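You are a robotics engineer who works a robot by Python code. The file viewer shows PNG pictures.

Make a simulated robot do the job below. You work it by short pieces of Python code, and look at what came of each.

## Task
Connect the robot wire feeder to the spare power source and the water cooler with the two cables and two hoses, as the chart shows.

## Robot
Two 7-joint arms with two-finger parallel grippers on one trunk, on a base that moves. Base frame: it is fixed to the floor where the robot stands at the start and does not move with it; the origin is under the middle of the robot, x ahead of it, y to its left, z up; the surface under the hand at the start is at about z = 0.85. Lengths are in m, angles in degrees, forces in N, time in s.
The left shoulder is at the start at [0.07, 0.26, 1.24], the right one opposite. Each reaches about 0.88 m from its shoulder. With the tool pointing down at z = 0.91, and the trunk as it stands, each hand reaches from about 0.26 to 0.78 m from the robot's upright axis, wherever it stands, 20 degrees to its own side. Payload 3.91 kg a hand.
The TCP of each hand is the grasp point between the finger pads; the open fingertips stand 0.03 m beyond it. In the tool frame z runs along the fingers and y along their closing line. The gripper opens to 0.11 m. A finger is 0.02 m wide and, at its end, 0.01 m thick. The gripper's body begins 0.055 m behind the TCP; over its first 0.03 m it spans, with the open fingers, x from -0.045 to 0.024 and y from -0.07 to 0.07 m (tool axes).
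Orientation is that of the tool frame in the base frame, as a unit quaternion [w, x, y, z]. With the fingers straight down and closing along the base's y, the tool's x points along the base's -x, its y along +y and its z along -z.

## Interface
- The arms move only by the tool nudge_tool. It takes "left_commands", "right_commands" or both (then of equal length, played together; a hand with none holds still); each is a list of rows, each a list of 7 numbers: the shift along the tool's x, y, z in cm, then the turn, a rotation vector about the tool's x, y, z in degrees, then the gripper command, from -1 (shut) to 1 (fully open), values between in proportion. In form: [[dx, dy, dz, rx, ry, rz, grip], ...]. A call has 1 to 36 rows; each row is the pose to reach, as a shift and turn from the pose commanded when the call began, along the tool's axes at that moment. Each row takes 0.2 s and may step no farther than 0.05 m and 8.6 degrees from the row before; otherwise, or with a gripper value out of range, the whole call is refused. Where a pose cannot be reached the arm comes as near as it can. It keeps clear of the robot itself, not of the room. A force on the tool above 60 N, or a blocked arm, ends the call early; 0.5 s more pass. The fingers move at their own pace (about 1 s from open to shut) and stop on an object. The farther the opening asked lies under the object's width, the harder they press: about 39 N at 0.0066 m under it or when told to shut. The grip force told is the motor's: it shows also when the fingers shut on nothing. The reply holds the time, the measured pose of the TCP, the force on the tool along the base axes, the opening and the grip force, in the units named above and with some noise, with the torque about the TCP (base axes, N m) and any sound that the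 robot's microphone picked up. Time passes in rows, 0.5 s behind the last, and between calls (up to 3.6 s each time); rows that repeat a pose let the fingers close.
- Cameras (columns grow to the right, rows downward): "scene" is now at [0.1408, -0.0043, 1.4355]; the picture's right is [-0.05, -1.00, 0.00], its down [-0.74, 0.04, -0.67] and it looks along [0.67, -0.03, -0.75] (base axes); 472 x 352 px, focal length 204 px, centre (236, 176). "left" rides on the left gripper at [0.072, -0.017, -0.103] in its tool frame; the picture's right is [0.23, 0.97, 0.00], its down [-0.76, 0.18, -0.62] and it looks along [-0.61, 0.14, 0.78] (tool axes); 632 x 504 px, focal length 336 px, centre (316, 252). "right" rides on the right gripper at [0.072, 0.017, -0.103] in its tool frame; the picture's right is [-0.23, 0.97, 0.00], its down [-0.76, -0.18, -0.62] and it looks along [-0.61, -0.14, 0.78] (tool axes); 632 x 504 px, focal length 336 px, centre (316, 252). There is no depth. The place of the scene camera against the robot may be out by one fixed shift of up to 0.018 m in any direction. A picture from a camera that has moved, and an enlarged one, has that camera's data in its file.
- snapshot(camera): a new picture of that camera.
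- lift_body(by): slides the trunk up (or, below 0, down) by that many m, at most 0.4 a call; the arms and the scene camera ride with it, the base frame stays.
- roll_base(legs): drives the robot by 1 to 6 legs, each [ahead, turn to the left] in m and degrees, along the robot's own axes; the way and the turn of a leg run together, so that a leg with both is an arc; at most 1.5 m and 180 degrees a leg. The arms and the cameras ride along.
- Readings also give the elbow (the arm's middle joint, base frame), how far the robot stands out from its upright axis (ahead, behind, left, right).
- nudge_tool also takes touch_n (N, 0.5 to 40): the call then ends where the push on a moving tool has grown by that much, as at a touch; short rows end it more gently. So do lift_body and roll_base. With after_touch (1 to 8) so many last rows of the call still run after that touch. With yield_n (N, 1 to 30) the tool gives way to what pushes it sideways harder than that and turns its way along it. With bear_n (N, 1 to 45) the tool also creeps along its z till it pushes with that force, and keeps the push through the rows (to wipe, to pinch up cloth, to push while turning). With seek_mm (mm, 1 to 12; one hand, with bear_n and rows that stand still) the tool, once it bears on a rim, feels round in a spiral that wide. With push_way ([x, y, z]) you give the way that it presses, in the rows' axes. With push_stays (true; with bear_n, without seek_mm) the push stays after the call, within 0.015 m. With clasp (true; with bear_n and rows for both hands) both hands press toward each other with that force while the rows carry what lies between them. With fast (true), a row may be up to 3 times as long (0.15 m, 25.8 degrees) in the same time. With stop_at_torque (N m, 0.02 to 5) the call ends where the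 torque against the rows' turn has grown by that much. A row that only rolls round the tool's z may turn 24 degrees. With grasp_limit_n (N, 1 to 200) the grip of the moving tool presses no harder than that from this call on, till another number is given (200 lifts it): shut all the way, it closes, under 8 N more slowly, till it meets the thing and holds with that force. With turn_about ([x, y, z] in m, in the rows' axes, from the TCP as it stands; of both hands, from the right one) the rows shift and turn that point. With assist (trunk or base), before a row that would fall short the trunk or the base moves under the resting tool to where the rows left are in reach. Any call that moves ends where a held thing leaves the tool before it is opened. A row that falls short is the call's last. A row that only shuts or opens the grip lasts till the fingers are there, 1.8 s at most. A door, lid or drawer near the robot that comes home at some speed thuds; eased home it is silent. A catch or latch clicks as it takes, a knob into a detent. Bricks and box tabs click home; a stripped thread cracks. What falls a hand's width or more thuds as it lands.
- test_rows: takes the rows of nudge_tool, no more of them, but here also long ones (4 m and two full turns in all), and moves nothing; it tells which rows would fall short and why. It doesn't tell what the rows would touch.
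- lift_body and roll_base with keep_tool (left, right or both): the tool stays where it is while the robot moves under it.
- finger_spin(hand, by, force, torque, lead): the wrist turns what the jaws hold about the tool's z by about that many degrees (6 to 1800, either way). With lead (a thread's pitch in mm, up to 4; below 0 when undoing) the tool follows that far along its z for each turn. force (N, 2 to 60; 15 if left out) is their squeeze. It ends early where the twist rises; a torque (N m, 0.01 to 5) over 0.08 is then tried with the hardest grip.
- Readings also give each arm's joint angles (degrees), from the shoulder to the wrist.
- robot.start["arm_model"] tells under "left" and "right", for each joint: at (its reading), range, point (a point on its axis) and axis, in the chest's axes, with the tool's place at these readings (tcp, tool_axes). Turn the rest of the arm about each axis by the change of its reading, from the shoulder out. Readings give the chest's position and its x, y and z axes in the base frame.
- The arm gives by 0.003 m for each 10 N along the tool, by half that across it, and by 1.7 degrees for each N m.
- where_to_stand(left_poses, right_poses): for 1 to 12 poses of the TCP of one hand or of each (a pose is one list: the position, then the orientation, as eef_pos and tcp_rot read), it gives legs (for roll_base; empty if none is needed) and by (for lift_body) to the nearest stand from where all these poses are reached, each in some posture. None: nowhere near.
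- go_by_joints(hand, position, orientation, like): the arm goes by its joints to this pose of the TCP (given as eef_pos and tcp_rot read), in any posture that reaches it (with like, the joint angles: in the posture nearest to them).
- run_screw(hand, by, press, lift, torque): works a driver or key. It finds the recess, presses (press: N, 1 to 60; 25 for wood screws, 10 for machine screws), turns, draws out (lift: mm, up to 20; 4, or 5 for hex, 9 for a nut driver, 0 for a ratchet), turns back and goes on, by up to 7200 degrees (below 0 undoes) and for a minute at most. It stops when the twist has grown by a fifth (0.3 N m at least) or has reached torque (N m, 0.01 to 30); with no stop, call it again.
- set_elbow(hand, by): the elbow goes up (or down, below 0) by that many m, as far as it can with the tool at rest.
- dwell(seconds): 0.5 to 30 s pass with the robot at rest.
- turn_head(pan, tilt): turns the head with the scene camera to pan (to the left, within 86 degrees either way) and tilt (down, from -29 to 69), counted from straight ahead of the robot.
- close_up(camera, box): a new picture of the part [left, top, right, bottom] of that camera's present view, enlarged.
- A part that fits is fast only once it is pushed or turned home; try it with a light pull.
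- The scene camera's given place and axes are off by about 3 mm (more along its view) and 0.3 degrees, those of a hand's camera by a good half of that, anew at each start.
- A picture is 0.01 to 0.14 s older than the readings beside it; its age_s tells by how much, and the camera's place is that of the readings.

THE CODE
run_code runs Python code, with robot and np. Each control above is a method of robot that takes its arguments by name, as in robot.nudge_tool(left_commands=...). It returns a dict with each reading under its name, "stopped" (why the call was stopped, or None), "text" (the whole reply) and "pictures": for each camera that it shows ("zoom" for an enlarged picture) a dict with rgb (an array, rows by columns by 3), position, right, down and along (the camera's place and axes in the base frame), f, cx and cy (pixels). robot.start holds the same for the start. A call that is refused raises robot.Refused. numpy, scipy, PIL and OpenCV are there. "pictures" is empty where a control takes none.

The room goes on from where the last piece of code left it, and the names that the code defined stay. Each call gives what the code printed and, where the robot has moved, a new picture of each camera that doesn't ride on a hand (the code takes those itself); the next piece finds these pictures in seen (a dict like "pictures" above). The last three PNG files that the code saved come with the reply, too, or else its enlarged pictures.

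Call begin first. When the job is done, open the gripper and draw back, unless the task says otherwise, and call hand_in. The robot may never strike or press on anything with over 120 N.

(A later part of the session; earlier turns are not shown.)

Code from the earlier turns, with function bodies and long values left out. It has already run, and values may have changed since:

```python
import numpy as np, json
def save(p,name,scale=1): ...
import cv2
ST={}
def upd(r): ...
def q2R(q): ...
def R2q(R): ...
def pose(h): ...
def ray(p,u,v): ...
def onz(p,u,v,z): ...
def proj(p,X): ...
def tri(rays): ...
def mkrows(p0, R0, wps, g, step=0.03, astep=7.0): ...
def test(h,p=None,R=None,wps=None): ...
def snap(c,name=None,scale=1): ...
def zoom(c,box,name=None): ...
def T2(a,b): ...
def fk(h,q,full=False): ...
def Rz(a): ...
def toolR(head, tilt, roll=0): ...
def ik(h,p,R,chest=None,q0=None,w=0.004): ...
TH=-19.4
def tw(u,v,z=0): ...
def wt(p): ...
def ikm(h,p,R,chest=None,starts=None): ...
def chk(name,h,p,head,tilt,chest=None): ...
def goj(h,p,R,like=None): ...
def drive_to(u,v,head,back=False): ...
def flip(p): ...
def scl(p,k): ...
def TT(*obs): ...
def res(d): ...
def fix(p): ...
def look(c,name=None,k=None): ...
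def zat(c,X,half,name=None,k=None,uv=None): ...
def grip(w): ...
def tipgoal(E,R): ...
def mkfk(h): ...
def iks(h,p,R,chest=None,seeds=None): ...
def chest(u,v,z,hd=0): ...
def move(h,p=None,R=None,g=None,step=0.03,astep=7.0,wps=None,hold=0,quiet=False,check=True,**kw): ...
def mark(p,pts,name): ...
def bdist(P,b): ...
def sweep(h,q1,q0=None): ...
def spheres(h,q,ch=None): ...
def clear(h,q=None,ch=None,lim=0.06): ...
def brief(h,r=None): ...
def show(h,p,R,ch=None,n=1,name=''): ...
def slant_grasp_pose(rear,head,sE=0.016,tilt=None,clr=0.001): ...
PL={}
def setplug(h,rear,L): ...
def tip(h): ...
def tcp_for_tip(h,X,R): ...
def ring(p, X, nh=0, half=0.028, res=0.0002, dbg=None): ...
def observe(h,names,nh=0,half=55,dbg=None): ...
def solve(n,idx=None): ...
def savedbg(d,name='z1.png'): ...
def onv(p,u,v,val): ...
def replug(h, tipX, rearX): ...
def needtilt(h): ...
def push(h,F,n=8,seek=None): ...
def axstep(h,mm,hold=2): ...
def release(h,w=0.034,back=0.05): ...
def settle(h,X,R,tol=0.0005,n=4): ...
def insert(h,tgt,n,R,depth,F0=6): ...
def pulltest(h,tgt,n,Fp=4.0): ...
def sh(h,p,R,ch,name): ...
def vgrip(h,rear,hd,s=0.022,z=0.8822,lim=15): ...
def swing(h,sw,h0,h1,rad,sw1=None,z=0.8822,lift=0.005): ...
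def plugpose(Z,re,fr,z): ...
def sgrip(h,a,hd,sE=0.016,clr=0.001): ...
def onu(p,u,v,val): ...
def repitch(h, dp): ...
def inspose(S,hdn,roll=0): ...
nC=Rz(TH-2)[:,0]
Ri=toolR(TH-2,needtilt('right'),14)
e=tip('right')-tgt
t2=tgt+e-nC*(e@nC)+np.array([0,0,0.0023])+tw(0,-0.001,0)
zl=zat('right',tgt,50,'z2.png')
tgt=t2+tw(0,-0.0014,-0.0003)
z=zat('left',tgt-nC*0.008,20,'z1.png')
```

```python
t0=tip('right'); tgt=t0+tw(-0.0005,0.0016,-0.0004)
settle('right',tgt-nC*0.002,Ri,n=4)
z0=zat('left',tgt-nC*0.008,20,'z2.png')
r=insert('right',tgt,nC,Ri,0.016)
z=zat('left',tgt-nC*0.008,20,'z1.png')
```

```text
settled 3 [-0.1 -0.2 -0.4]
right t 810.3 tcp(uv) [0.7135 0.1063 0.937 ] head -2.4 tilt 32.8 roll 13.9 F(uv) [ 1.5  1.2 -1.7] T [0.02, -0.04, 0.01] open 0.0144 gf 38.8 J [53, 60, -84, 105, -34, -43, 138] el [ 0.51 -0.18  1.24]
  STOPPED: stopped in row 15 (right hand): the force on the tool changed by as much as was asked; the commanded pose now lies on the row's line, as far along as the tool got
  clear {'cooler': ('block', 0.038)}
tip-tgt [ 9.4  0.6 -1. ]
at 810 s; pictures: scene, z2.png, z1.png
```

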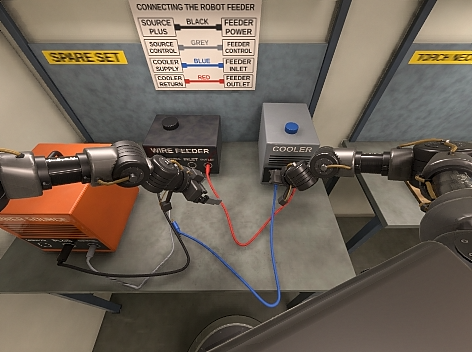

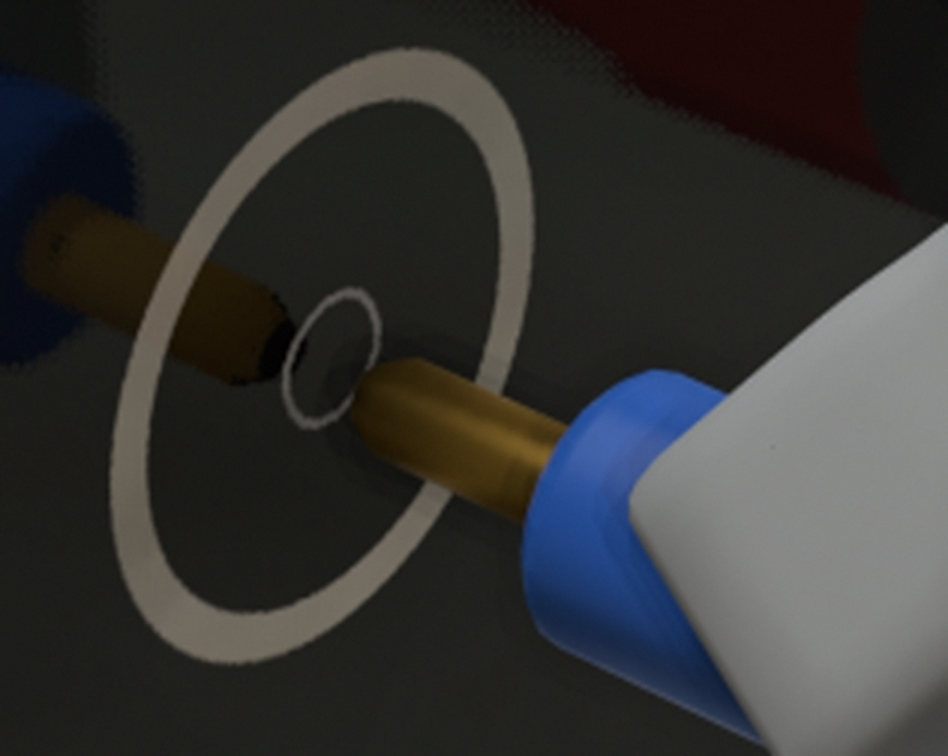

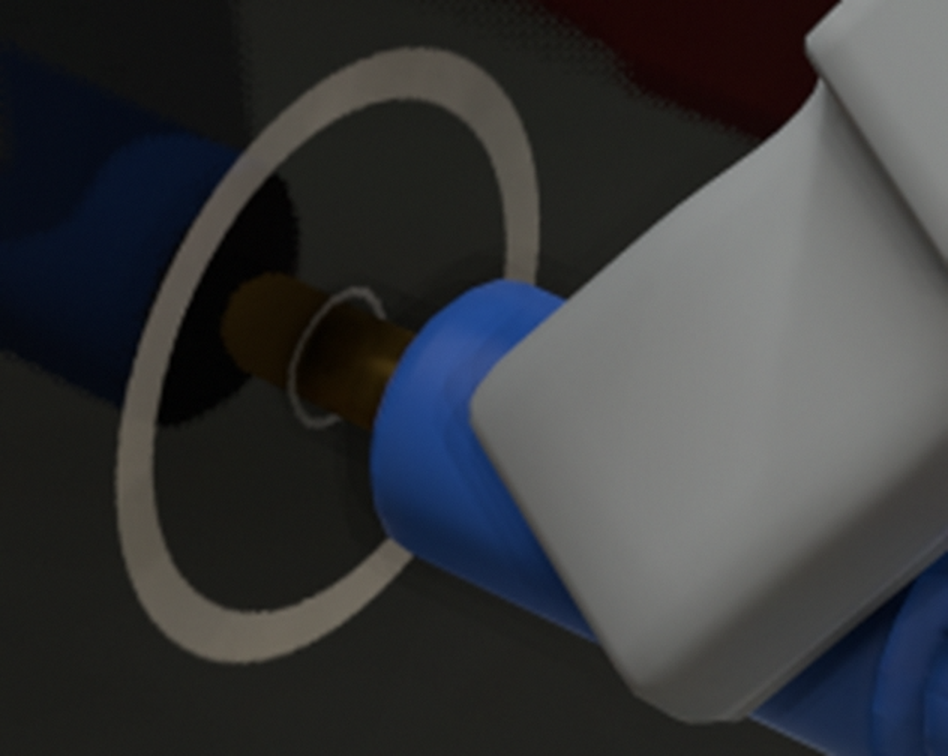

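```python
r=push('right',22,n=10); print(np.round(wt(tip('right')-tgt)*1000,1))
z=zat('left',tgt-nC*0.008,20,'z1.png')
```

```text
right t 812.8 tcp(uv) [0.7222 0.1051 0.9387] head -2.0 tilt 31.8 roll 13.8 F(uv) [-21.7   0.8   3.4] T [0.09, 0.22, 0.03] open 0.0144 gf 39.1 J [54, 59, -83, 102, -35, -40, 137] el [ 0.52 -0.17  1.24]
  > right_mean force: [-13.15, 5.48, 1.58]
  > heard: snap
  clear {'cooler': ('block', 0.027)}
[17.6  0.  -0.2]
at 813 s; pictures: scene, z1.png
```

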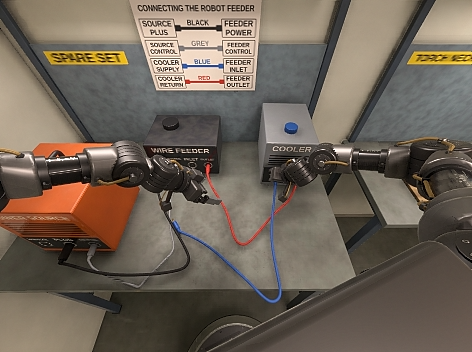

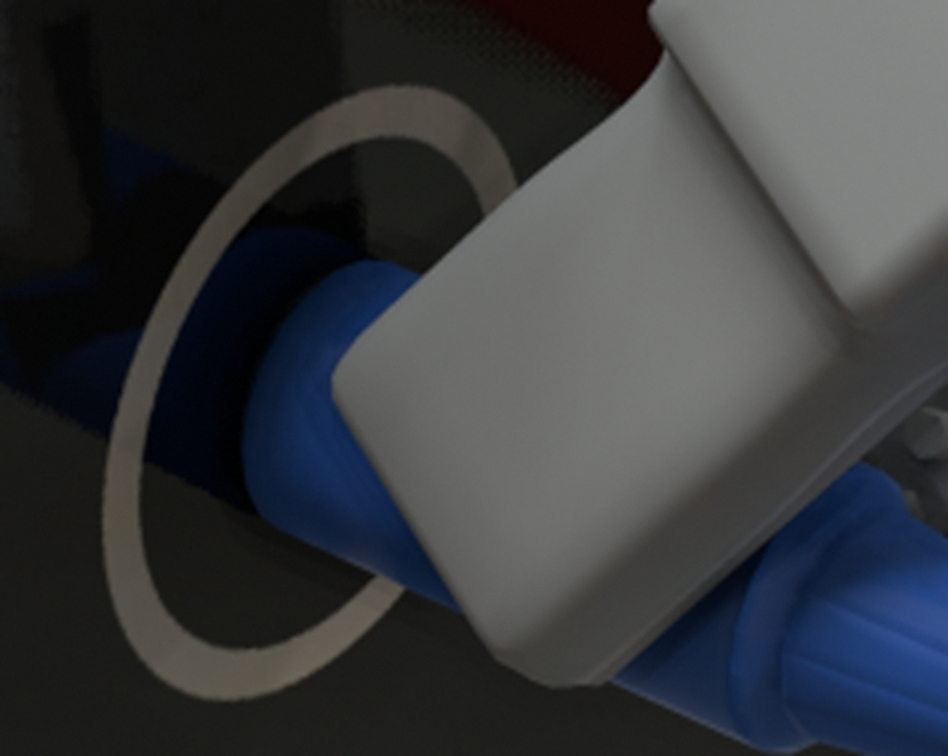

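```python
ok=pulltest('right',tgt,nC,4.0); print(ok)
if ok:
    r=release('right',w=0.030,back=0.06)
z=zat('left',tgt-nC*0.02,45,'z1.png')
z2=zat('scene',tw(0.55,0.48,0.86),30,'z2.png')
```

```text
pull -15.7 F [-15.7  -0.2   0.9] depth 17.7 []
  pull -7.9 F [-7.9  0.2  0.4] depth 17.6 []
  pull -0.8 F [-0.7  0.6 -0.1] depth 17.1 []
  pull 3.0 F [3.1 0.8 0.1] depth 17.1 []
  pull 5.6 F [ 5.6 -0.  -0.4] depth 17.1 []
  relaxed 0.2
True
right t 817.9 tcp(uv) [0.7215 0.1055 0.9392] head -2.2 tilt 32.8 roll 13.9 F(uv) [-0.3 -0.1 -0.1] T [-0.02, 0.02, 0.0] open 0.0301 gf 0.0 J [53, 60, -83, 103, -34, -42, 137] el [ 0.51 -0.17  1.24]
  > right_mean force: [-0.11, 0.12, 0.38]
  clear {'cooler': ('block', 0.03)}
right t 820.7 tcp(uv) [0.6894 0.0935 0.9863] head -2.2 tilt 32.8 roll 13.9 F(uv) [-0.1 -0.6  1.2] T [0.0, -0.02, 0.01] open 0.0301 gf 0.1 J [56, 65, -80, 115, -45, -45, 147] el [ 0.5  -0.2   1.27]
at 821 s; pictures: scene, z1.png, z2.png
```

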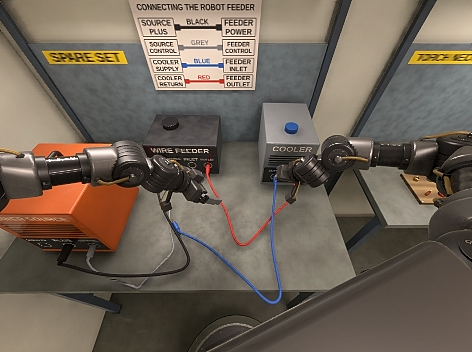

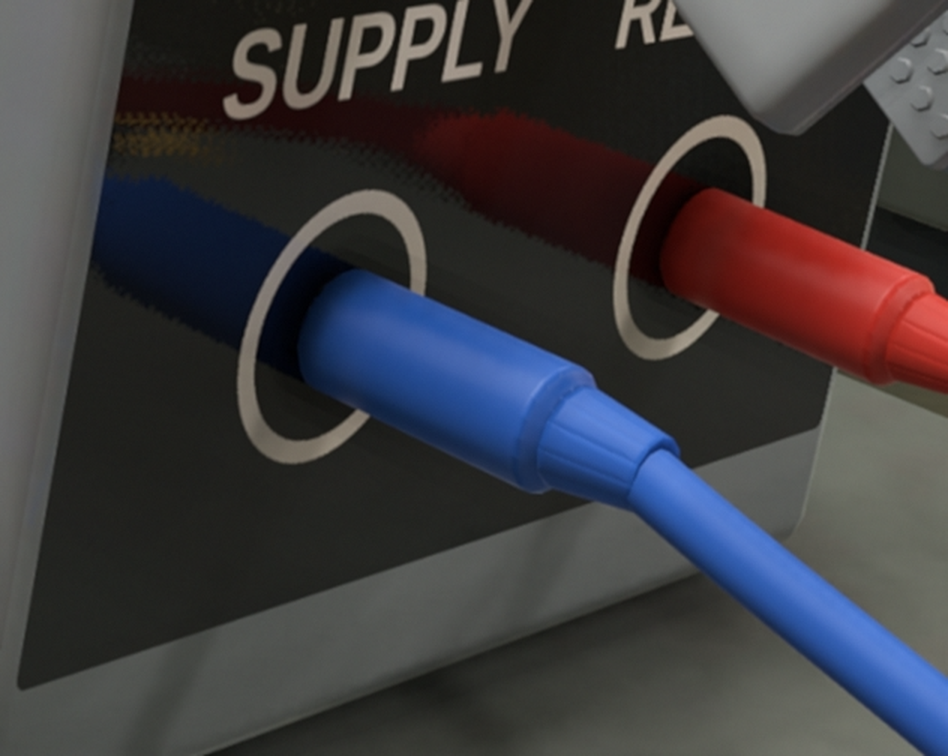

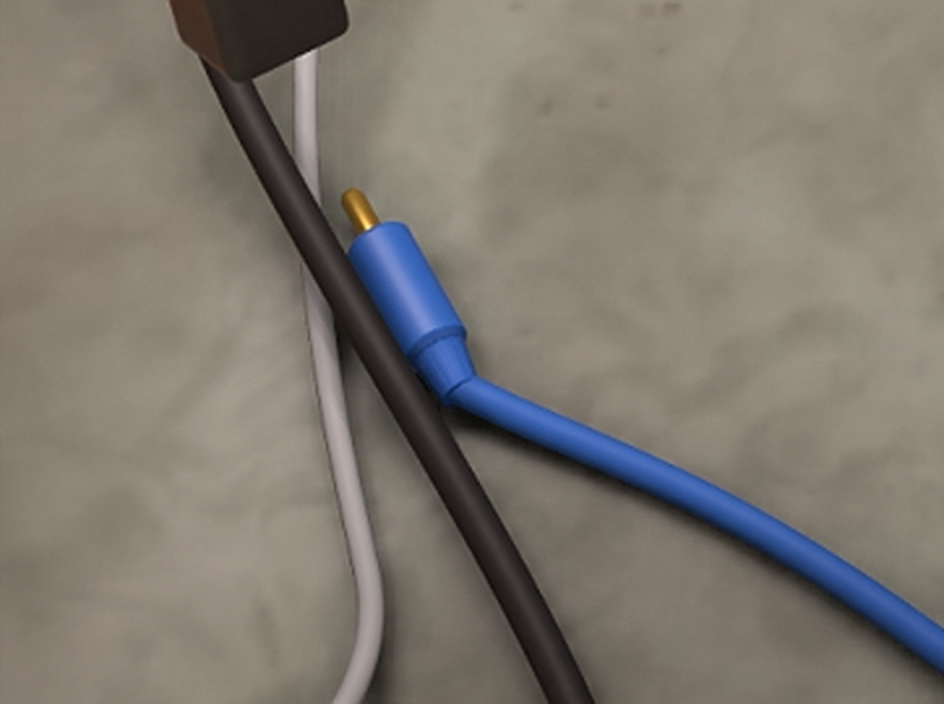

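```python
a2,h2=plugpose(z2,(438,345),(377,245),0.858)
sw=onz(z2,460,388,0.858); q1=onz(z2,600,452,0.855); q2=onz(z2,760,535,0.855)
print(wt(sw),wt(q1),wt(q2)); d=wt(q1-q2); print(np.degrees(np.arctan2(d[1],d[0])))
print('black',wt(onz(z2,440,440,0.856)),wt(onz(z2,560,680,0.856)))
r=move('left',wps=[(tw(0.52,0.48,1.12),toolR(TH-52,32)),(tw(0.42,0.62,1.19),toolR(TH-45,25))])
show('right',*inspose(tw(0.824,0.463,0.916),-1,15),name='inlet')
for ch in [(0.07,0.267,1.34,30),(0.09,0.28,1.34,35),(0.07,0.267,1.34,0),(0.07,0.267,1.36,-10)]:
    c=chest(*ch); print(ch)
    show('right',*inspose(tw(0.824,0.463,0.916),-1,15),c,name=' inlet')
    show('left',*inspose(tw(0.824,0.463,0.916),-1),c,name=' inlet')
    show('left',*slant_grasp_pose(tw(0.62,0.44,0.858),25),c,name=' b2')
```

```text
rear [0.5517 0.4893 0.858 ] len 0.0326 head 36.7
[0.5408 0.4822 0.858 ] [0.5262 0.4477 0.855 ] [0.5062 0.4081 0.855 ]
63.09441735906339
black [0.5289 0.4852 0.856 ] [0.4727 0.4485 0.856 ]
left t 824.0 tcp(uv) [0.4225 0.6197 1.1904] head -45.0 tilt 25.1 roll -0.2 F(uv) [-0.5  0.3 -0.1] T [0.02, 0.02, -0.03] open 0.0998 gf 0.0 J [117, 46, -115, 130, -50, 4, 108] el [0.19 0.87 1.49]
inlet right m18 [ 61.   6. -73.  50. -39. -46. 128.] el [0.55 0.17 1.19] {'feeder': ('block', 0.031)}
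(0.07, 0.267, 1.34, 30)
 inlet right m31 [ 58.  19. -63.  67. -50. -54. 137.] el [0.59 0.15 1.16] {'feeder': ('block', 0.031)}
 inlet left none
 b2 left m0 [ 44. -12. -67.  61. -25. -72.  87.] el [0.28 0.57 1.08] {}
(0.09, 0.28, 1.34, 35)
 inlet right m32 [ 39.  21. -33.  81. -49. -72. 118.] el [0.57 0.15 1.08] {'feeder': ('block', 0.031)}
 inlet left none
 b2 left none
(0.07, 0.267, 1.34, 0)
 inlet right none
 inlet left m34 [ 70.  23. -87.  67. -50. -34. 119.] el [0.48 0.64 1.22] {'source': ('elbow', 0.047), 'feeder': ('block', 0.031)}
 b2 left m14 [ 29.  13. -36.  90. -69. -90. 126.] el [0.34 0.6  1.03] {}
(0.07, 0.267, 1.36, -10)
 inlet right none
 inlet left m38 [  75.   36. -103.   79.  -43.  -32.  134.] el [0.52 0.65 1.27] {'feeder': ('block', 0.031)}
 b2 left m14 [ 17.  27. -41. 102.  -5. -90.  80.] el [0.33 0.64 1.03] {}
at 824 s; pictures: scene
```

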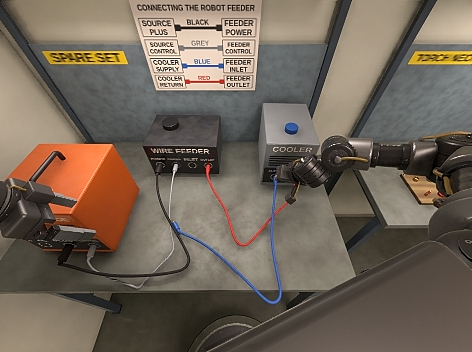

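```python
G=tw(0.519,0.433,0.8545); Rh=toolR(TH+64,15)
E=G.copy(); E[2]=0.85+0.001+0.01*np.sin(np.radians(15))
ph=tipgoal(E,Rh)
wps=[(tw(0.64,0.15,1.02),toolR(TH+12,30,8)),(tw(0.55,0.36,1.0),toolR(TH+50,20)),(ph+[0,0,0.045],Rh)]
r=move('right',wps=wps,g=grip(0.028))
z=zat('right',G,130,'z1.png')
```

```text
right t 827.5 tcp(uv) [0.5134 0.4249 0.9273] head 64.0 tilt 15.3 roll -0.3 F(uv) [ 1.3 -0.5  0.2] T [0.01, -0.03, 0.0] open 0.0283 gf 0.1 J [72, 10, -102, 96, -64, -30, 128] el [0.58 0.15 1.25]
at 827 s; pictures: scene, z1.png
```

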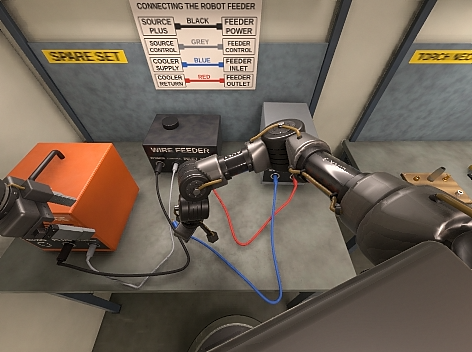

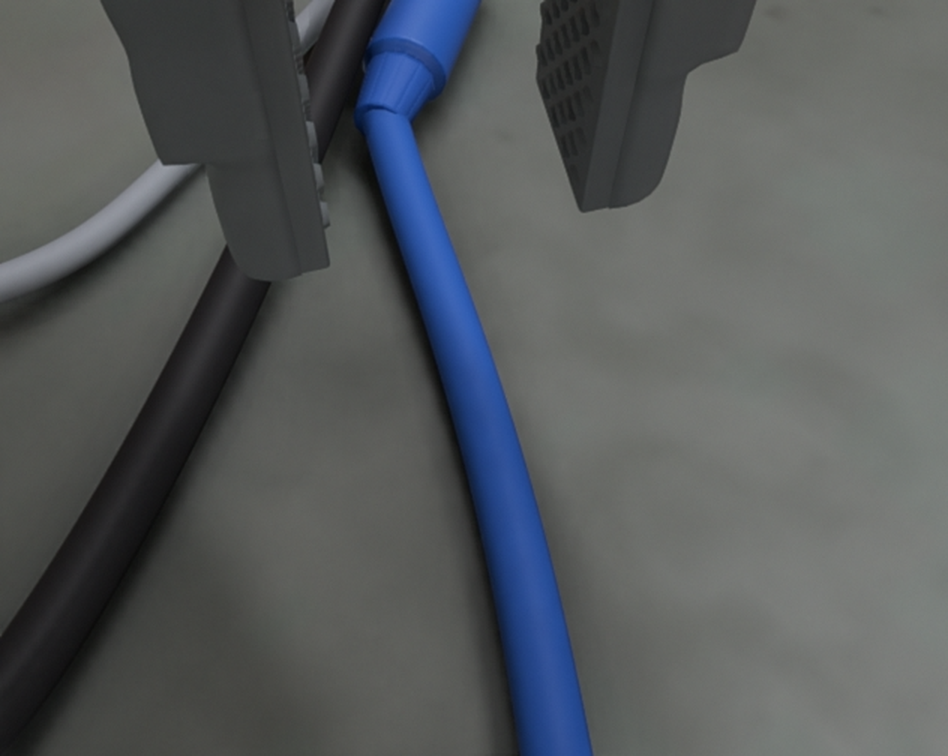

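```python
G=onz(z,473,378,0.8545); print(wt(G)); E=G.copy(); E[2]=0.85+0.001+0.01*np.sin(np.radians(15)); ph=tipgoal(E,Rh)
r=move('right',ph+[0,0,0.012],Rh,step=0.008,quiet=True)
r=move('right',ph,Rh,step=0.003,touch_n=3)
r=move('right',g=-1,grasp_limit_n=20,hold=2)
z=zat('right',G,130,'z2.png')
op=ST['right_opening'] if 'right_opening' in ST else None; print(op)
```

```text
[0.519  0.433  0.8545]
right t 830.5 tcp(uv) [0.5149 0.4269 0.8812] head 64.1 tilt 15.0 roll 0.2 F(uv) [-0.3 -0.6  0. ] T [-0.03, -0.01, -0.02] open 0.0283 gf 0.0 J [67, 9, -104, 89, -58, -31, 121] el [0.57 0.15 1.21]
right t 832.5 tcp(uv) [0.5155 0.4269 0.8812] head 64.1 tilt 15.0 roll 0.2 F(uv) [ 0.6 -0.9  0.3] T [-0.04, -0.01, 0.01] open 0.0075 gf 23.3 J [67, 9, -104, 89, -58, -31, 121] el [0.57 0.15 1.21]
  > right_mean force: [0.14, -0.15, 0.45]
0.0075
at 833 s; pictures: scene, z2.png
```

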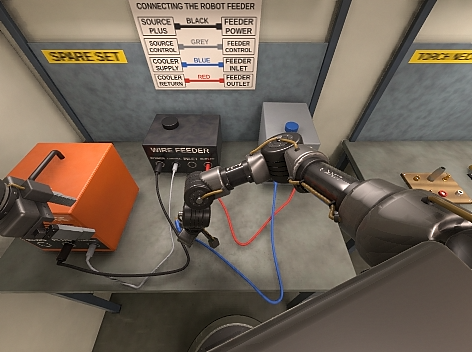

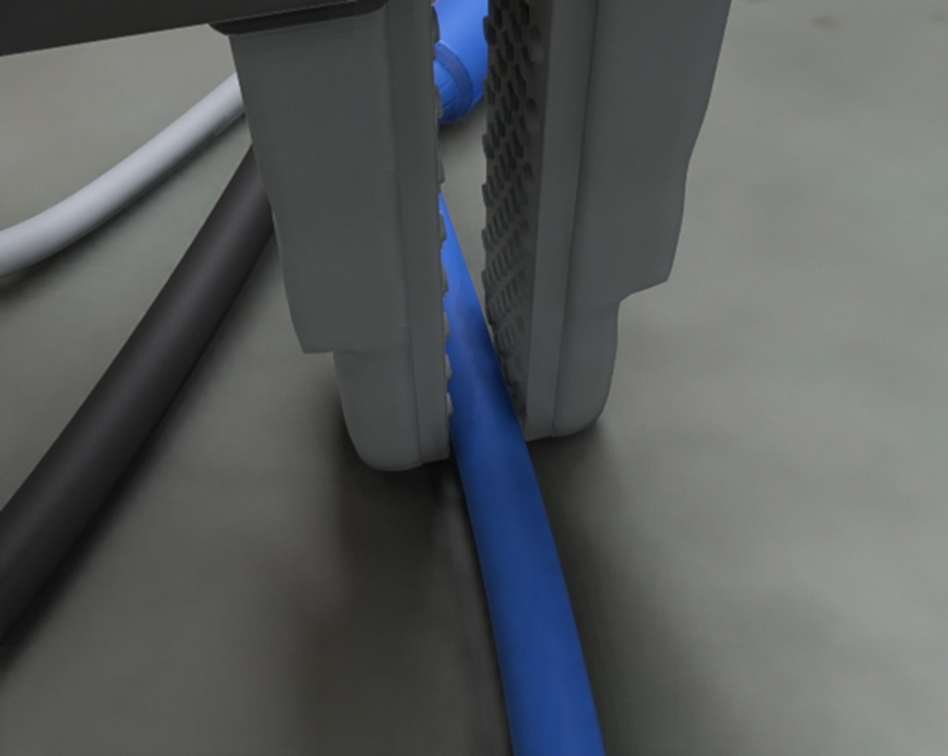

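```python
p,R=pose('right')
wps=[(p+tw(0.012,-0.008,0.004),R),(p+tw(0.065,-0.025,0.004),toolR(TH+54,15)),(p+tw(0.065,-0.025,0.001),toolR(TH+54,15))]
r=move('right',wps=wps,step=0.006,astep=3)
for w in (0.013,0.022,0.036):
    r=move('right',g=grip(w),hold=1,quiet=True)
p,R=pose('right')
r=move('right',p+[0,0,0.02],R,step=0.005,quiet=True)
r=move('right',p+[0,0,0.06],R,step=0.015)
pr=look('right','r.png'); ps=look('scene','s.png')
```

```text
right t 835.8 tcp(uv) [0.5805 0.4021 0.8838] head 53.7 tilt 15.0 roll -0.4 F(uv) [ 0.1 -1.1  0.9] T [-0.01, 0.06, -0.01] open 0.0075 gf 23.4 J [68, 14, -101, 84, -58, -29, 121] el [0.57 0.12 1.22]
right t 841.4 tcp(uv) [0.5805 0.4019 0.9412] head 54.4 tilt 14.7 roll -0.0 F(uv) [0.9 0.8 0.1] T [-0.01, 0.01, -0.02] open 0.0362 gf 0.0 J [73, 15, -98, 91, -66, -26, 128] el [0.59 0.12 1.26]
at 841 s; pictures: scene, r.png, s.png
```

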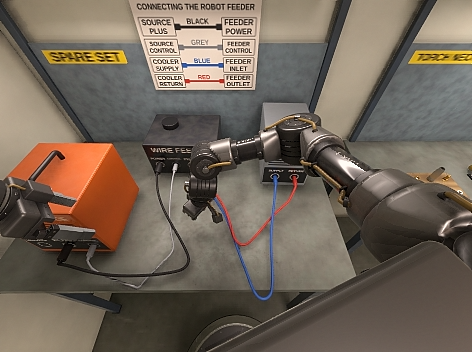

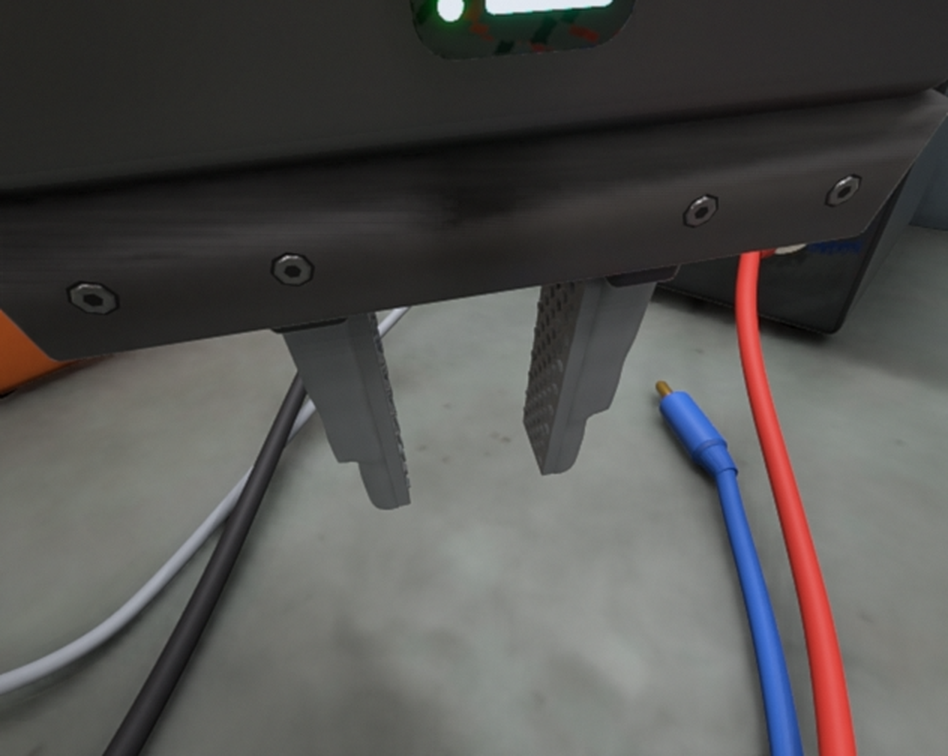

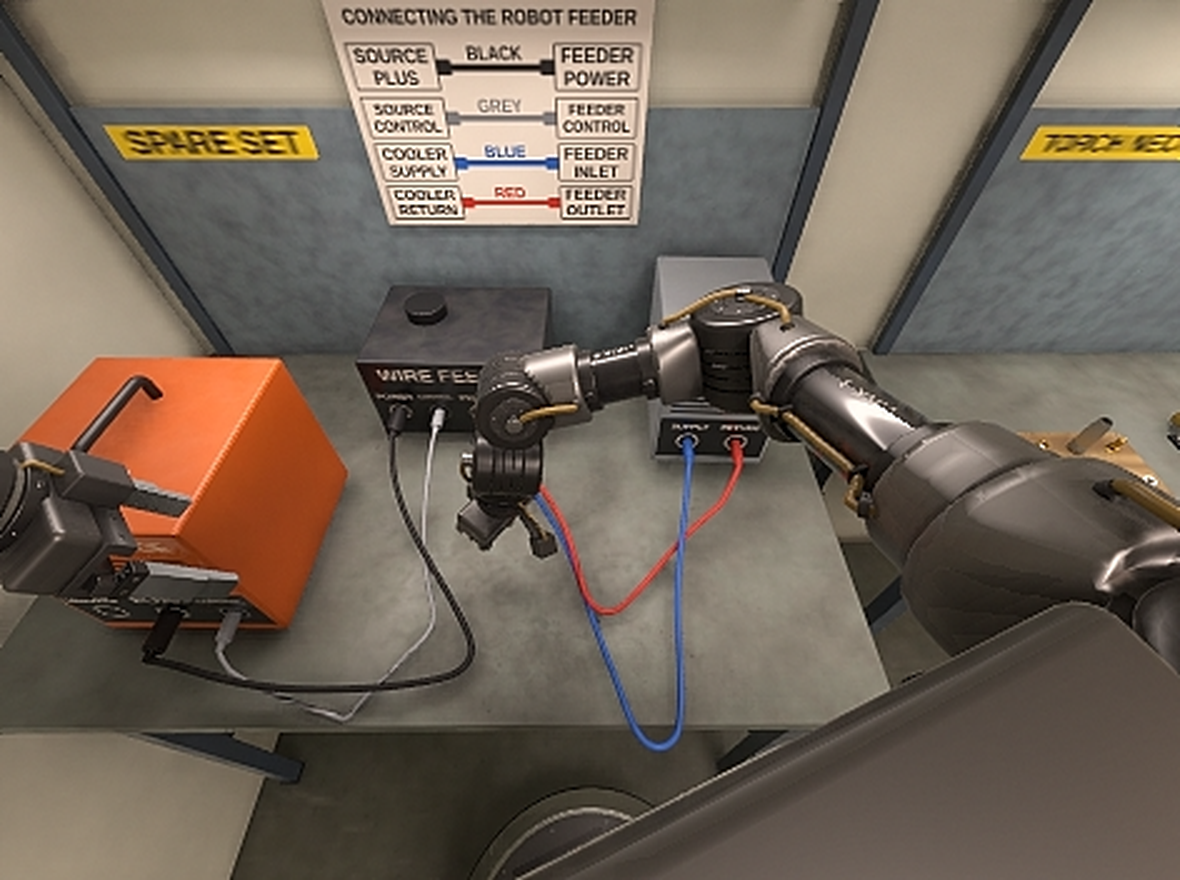

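```python
a2,h2=plugpose(pr,(709,451),(675,404),0.858)
p,R=pose('right')
r=move('right',tw(0.65,0.36,0.975),toolR(TH+45,28),g=grip(0.07))
pr2=look('right','r.png')
z=zat('scene',tw(0.70,0.37,0.87),40,'z1.png')
```

```text
rear [0.6935 0.3671 0.858 ] len 0.0331 head 49.7
right t 842.5 tcp(uv) [0.6496 0.3586 0.976 ] head 44.8 tilt 28.2 roll 0.2 F(uv) [0.6 0.  0.6] T [0.0, -0.01, 0.04] open 0.0707 gf 0.1 J [73, 28, -96, 98, -54, -36, 126] el [0.6  0.04 1.27]
at 843 s; pictures: scene, r.png, z1.png
```

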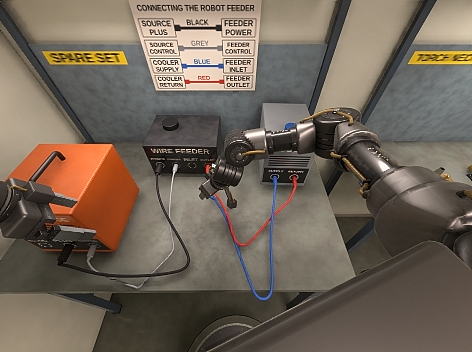

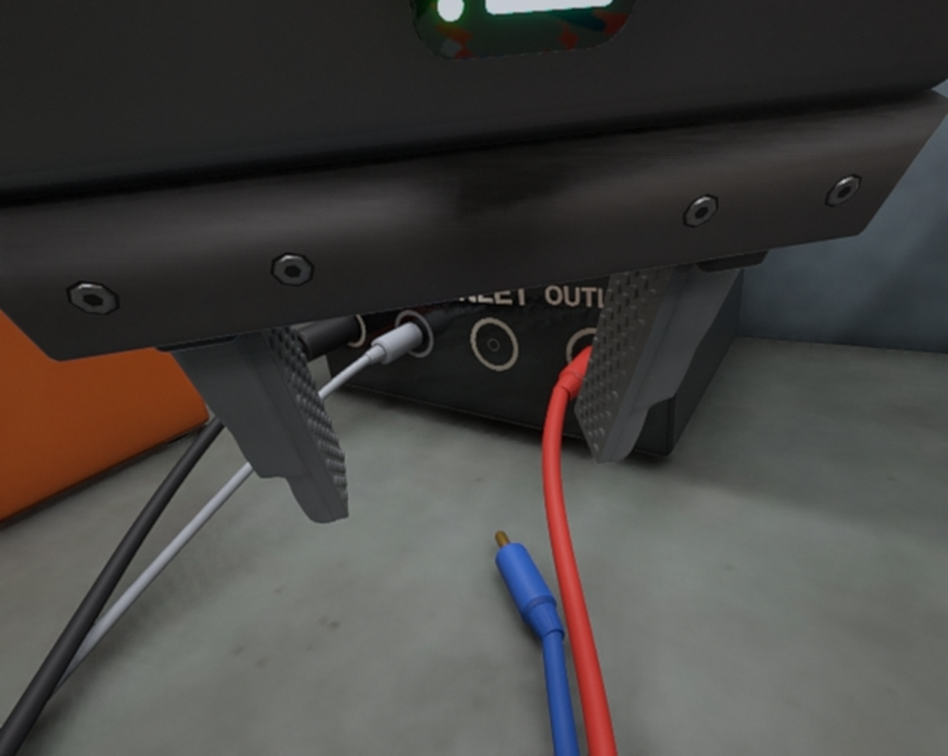

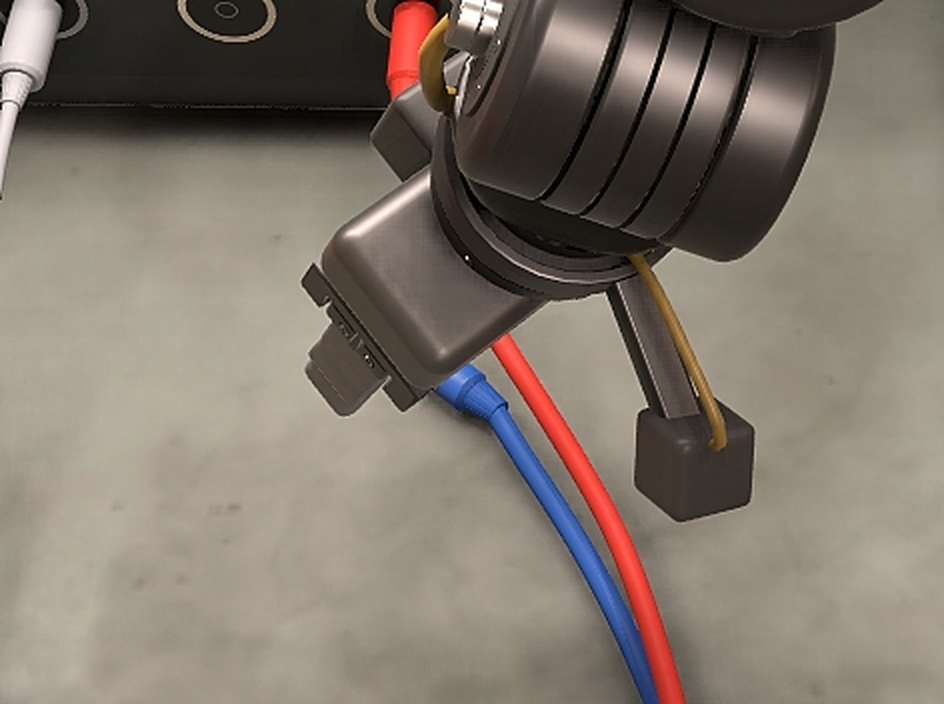

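```python
def redmask(p):
    im=p['rgb'].astype(int); return ((im[...,0]>120)&(im[...,0]>1.8*im[...,1])&(im[...,0]>1.8*im[...,2])).astype('u1')
m1=cv2.distanceTransform(redmask(pr),cv2.DIST_L2,3); m2=redmask(pr2)
print(pr['rgb'].shape, pr2['rgb'].shape)
RED=[]
for row in range(420,756,30):
    xs=np.nonzero(m2[row,480:700])[0]
    if len(xs)==0: continue
    x=xs.mean()+480; best=None
    for zz in np.arange(0.852,0.93,0.0005):
        X=onz(pr2,x,row,zz); u,v=proj(pr,X)
        if 0<=u<948 and 0<=v<755:
            s=m1[int(v),int(u)]
            if best is None or s>best[0]: best=(s,X)
    if best and best[0]>0: RED.append(best[1]); print(row,wt(best[1]),best[0])
a2,h2=plugpose(pr2,(539,611),(510,556),0.858)
f=Rz(TH+h2)[:,0]; l=Rz(TH+h2)[:,1]
for X in RED: print(np.round([(X-a2)@f,(X-a2)@l,X[2]-0.85],4))
```

```text
(756, 948, 3) (756, 948, 3)
420 [0.7429 0.383  0.919 ] 9.55
450 [0.725  0.3763 0.915 ] 10.505
480 [0.7125 0.3701 0.9095] 10.505
510 [0.7008 0.3636 0.905 ] 10.3786
540 [0.6906 0.3569 0.901 ] 9.9643
570 [0.6813 0.3505 0.8975] 10.3786
600 [0.6737 0.3448 0.8935] 10.505
630 [0.6656 0.3394 0.891 ] 10.9193
660 [0.6591 0.3347 0.8875] 10.9193
690 [0.6523 0.33   0.8855] 11.8743
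720 [0.646  0.3261 0.8835] 12.2886
750 [0.6397 0.3224 0.8825] 12.415
rear [0.6909 0.3686 0.858 ] len 0.0342 head 50.1
[ 0.0444 -0.0306  0.069 ]
[ 0.0278 -0.0212  0.065 ]
[ 0.0149 -0.0156  0.0595]
[ 0.0025 -0.0108  0.055 ]
[-0.0092 -0.0073  0.051 ]
[-0.02   -0.0042  0.0475]
[-0.0293 -0.002   0.0435]
[-0.0387  0.0007  0.041 ]
[-0.0464  0.0027  0.0375]
[-0.0544  0.0049  0.0355]
[-0.0614  0.0073  0.0335]
[-0.0684  0.0097  0.0325]
at 843 s; pictures: none, as the robot has not moved
```

```python
pg,Rg=slant_grasp_pose(a2,h2); l=Rz(TH+h2)[:,1]
r=move('right',pg+l*0.043+[0,0,0.085],Rg,g=grip(0.027),step=0.02,quiet=True,hold=2)
r=move('right',pg+l*0.043+[0,0,0.021],Rg,step=0.006,touch_n=3)
z=zat('right',a2+Rz(TH+h2)[:,0]*0.012,110,'z1.png'); pr=look('right','r.png')
```

```text
right t 847.2 tcp(uv) [0.6575 0.3979 0.9025] head 50.0 tilt 32.1 roll -0.1 F(uv) [0.3 0.6 0.6] T [0.03, -0.01, 0.01] open 0.0276 gf 0.0 J [66, 23, -100, 85, -35, -34, 106] el [0.58 0.06 1.22]
at 847 s; pictures: scene, z1.png, r.png
```

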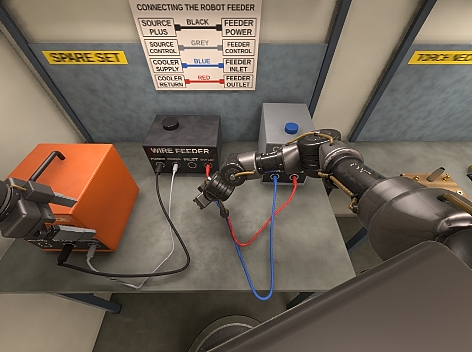

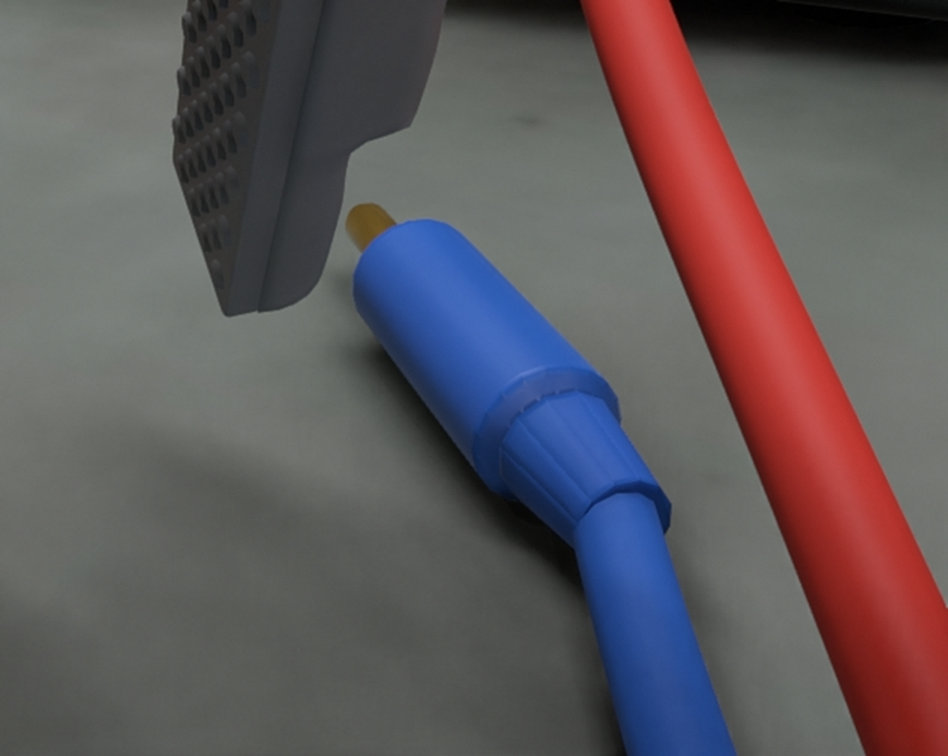

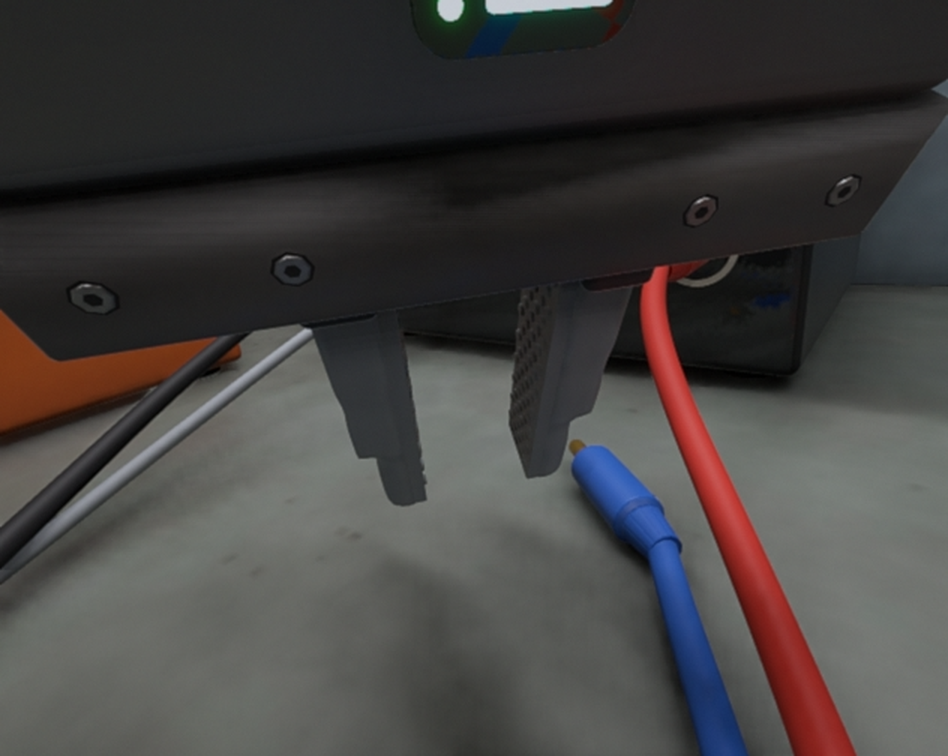

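```python
a2,h2=plugpose(z,(546,432),(412,272),0.858)
pg,Rg=slant_grasp_pose(a2,h2); l=Rz(TH+h2)[:,1]
r=move('right',pg+[0,0,0.021],Rg,step=0.004,touch_n=5)
z=zat('right',a2+Rz(TH+h2)[:,0]*0.012,110,'z1.png'); pr=look('right','r.png')
```

```text
rear [0.6933 0.3674 0.858 ] len 0.0345 head 49.3
right t 850.1 tcp(uv) [0.6937 0.366  0.9038] head 49.3 tilt 32.1 roll -0.0 F(uv) [-2.3 -0.8 -0.6] T [0.01, 0.05, -0.07] open 0.027 gf 0.1 J [66, 27, -100, 83, -33, -29, 103] el [0.59 0.04 1.22]
at 850 s; pictures: scene, z1.png, r.png
```

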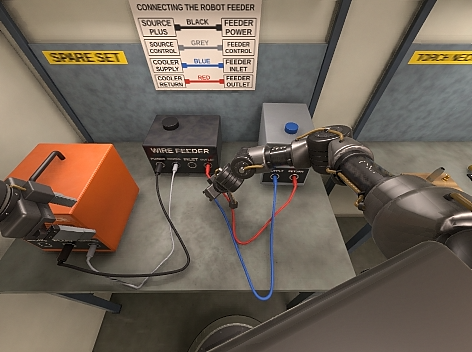

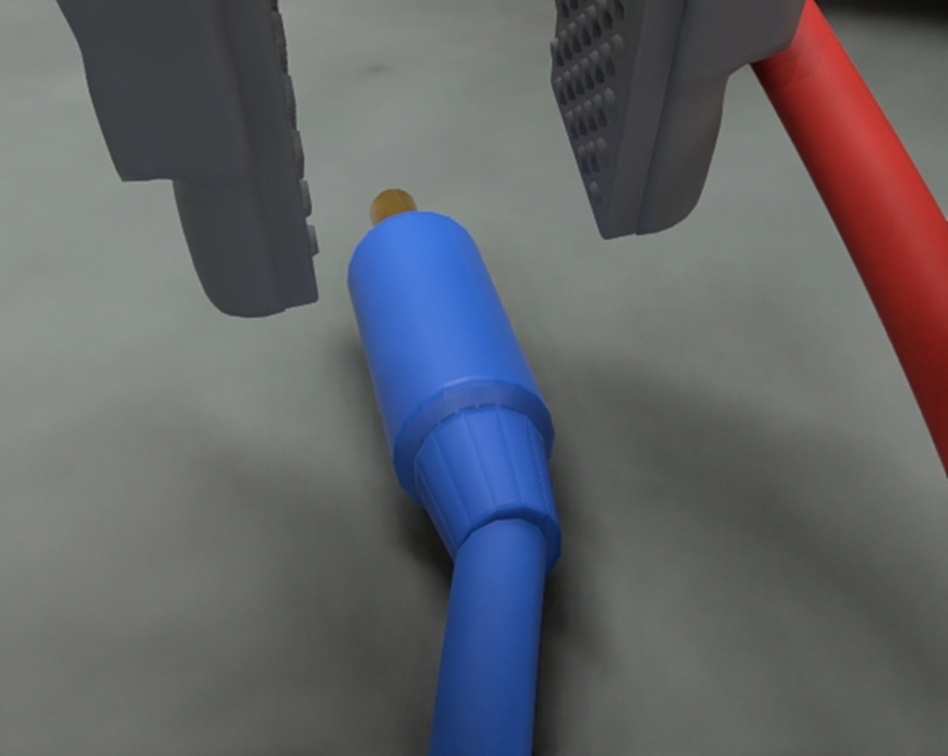

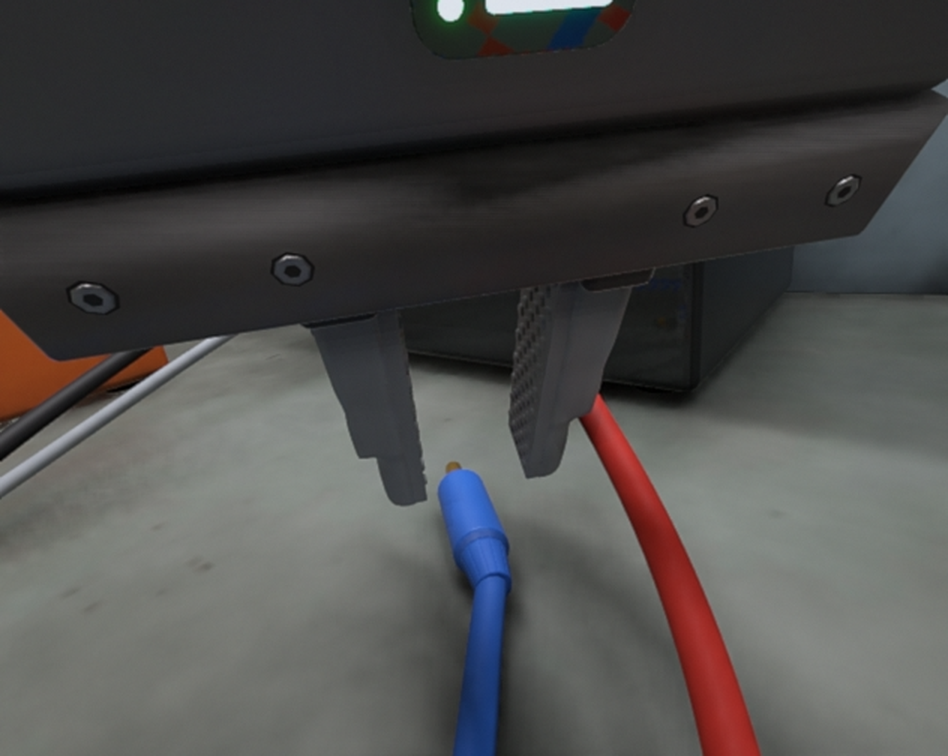

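```python
a2,h2=plugpose(z,(473,445),(413,268),0.858)
pg,Rg=slant_grasp_pose(a2,h2)
r=move('right',pg+[0,0,0.008],Rg,step=0.004,touch_n=4)
r=move('right',pg,Rg,step=0.002,touch_n=4)
print(pose('right')[0][2]-pg[2])
if pose('right')[0][2]<pg[2]+0.002:
    r=move('right',g=-1,grasp_limit_n=200,hold=2)
zg=zat('right',a2+Rz(TH+h2)[:,0]*0.012,70,'z1.png'); pr=look('right','r.png')
```

```text
rear [0.6926 0.3701 0.858 ] len 0.0344 head 49.9
right t 851.4 tcp(uv) [0.6933 0.3719 0.8902] head 50.0 tilt 32.0 roll -0.1 F(uv) [-0.4  0.8  1.8] T [-0.07, 0.02, 0.01] open 0.0269 gf 0.2 J [65, 26, -101, 80, -31, -28, 101] el [0.58 0.04 1.22]
right t 852.7 tcp(uv) [0.692  0.3679 0.8821] head 50.0 tilt 32.0 roll -0.1 F(uv) [0.2 1.6 2.2] T [-0.07, -0.04, 0.03] open 0.0269 gf 0.1 J [64, 26, -101, 79, -30, -28, 100] el [0.58 0.05 1.21]
  clear {'table': ('cam', 0.06)}
0.0003593644729752432
right t 853.7 tcp(uv) [0.6916 0.369  0.8814] head 50.1 tilt 31.6 roll 0.2 F(uv) [-1.5  0.1  0. ] T [0.0, 0.0, -0.02] open 0.0144 gf 39.7 J [64, 25, -101, 79, -31, -28, 100] el [0.58 0.05 1.21]
  > right_mean force: [-0.14, 0.46, 1.46]
at 854 s; pictures: scene, z1.png, r.png
```

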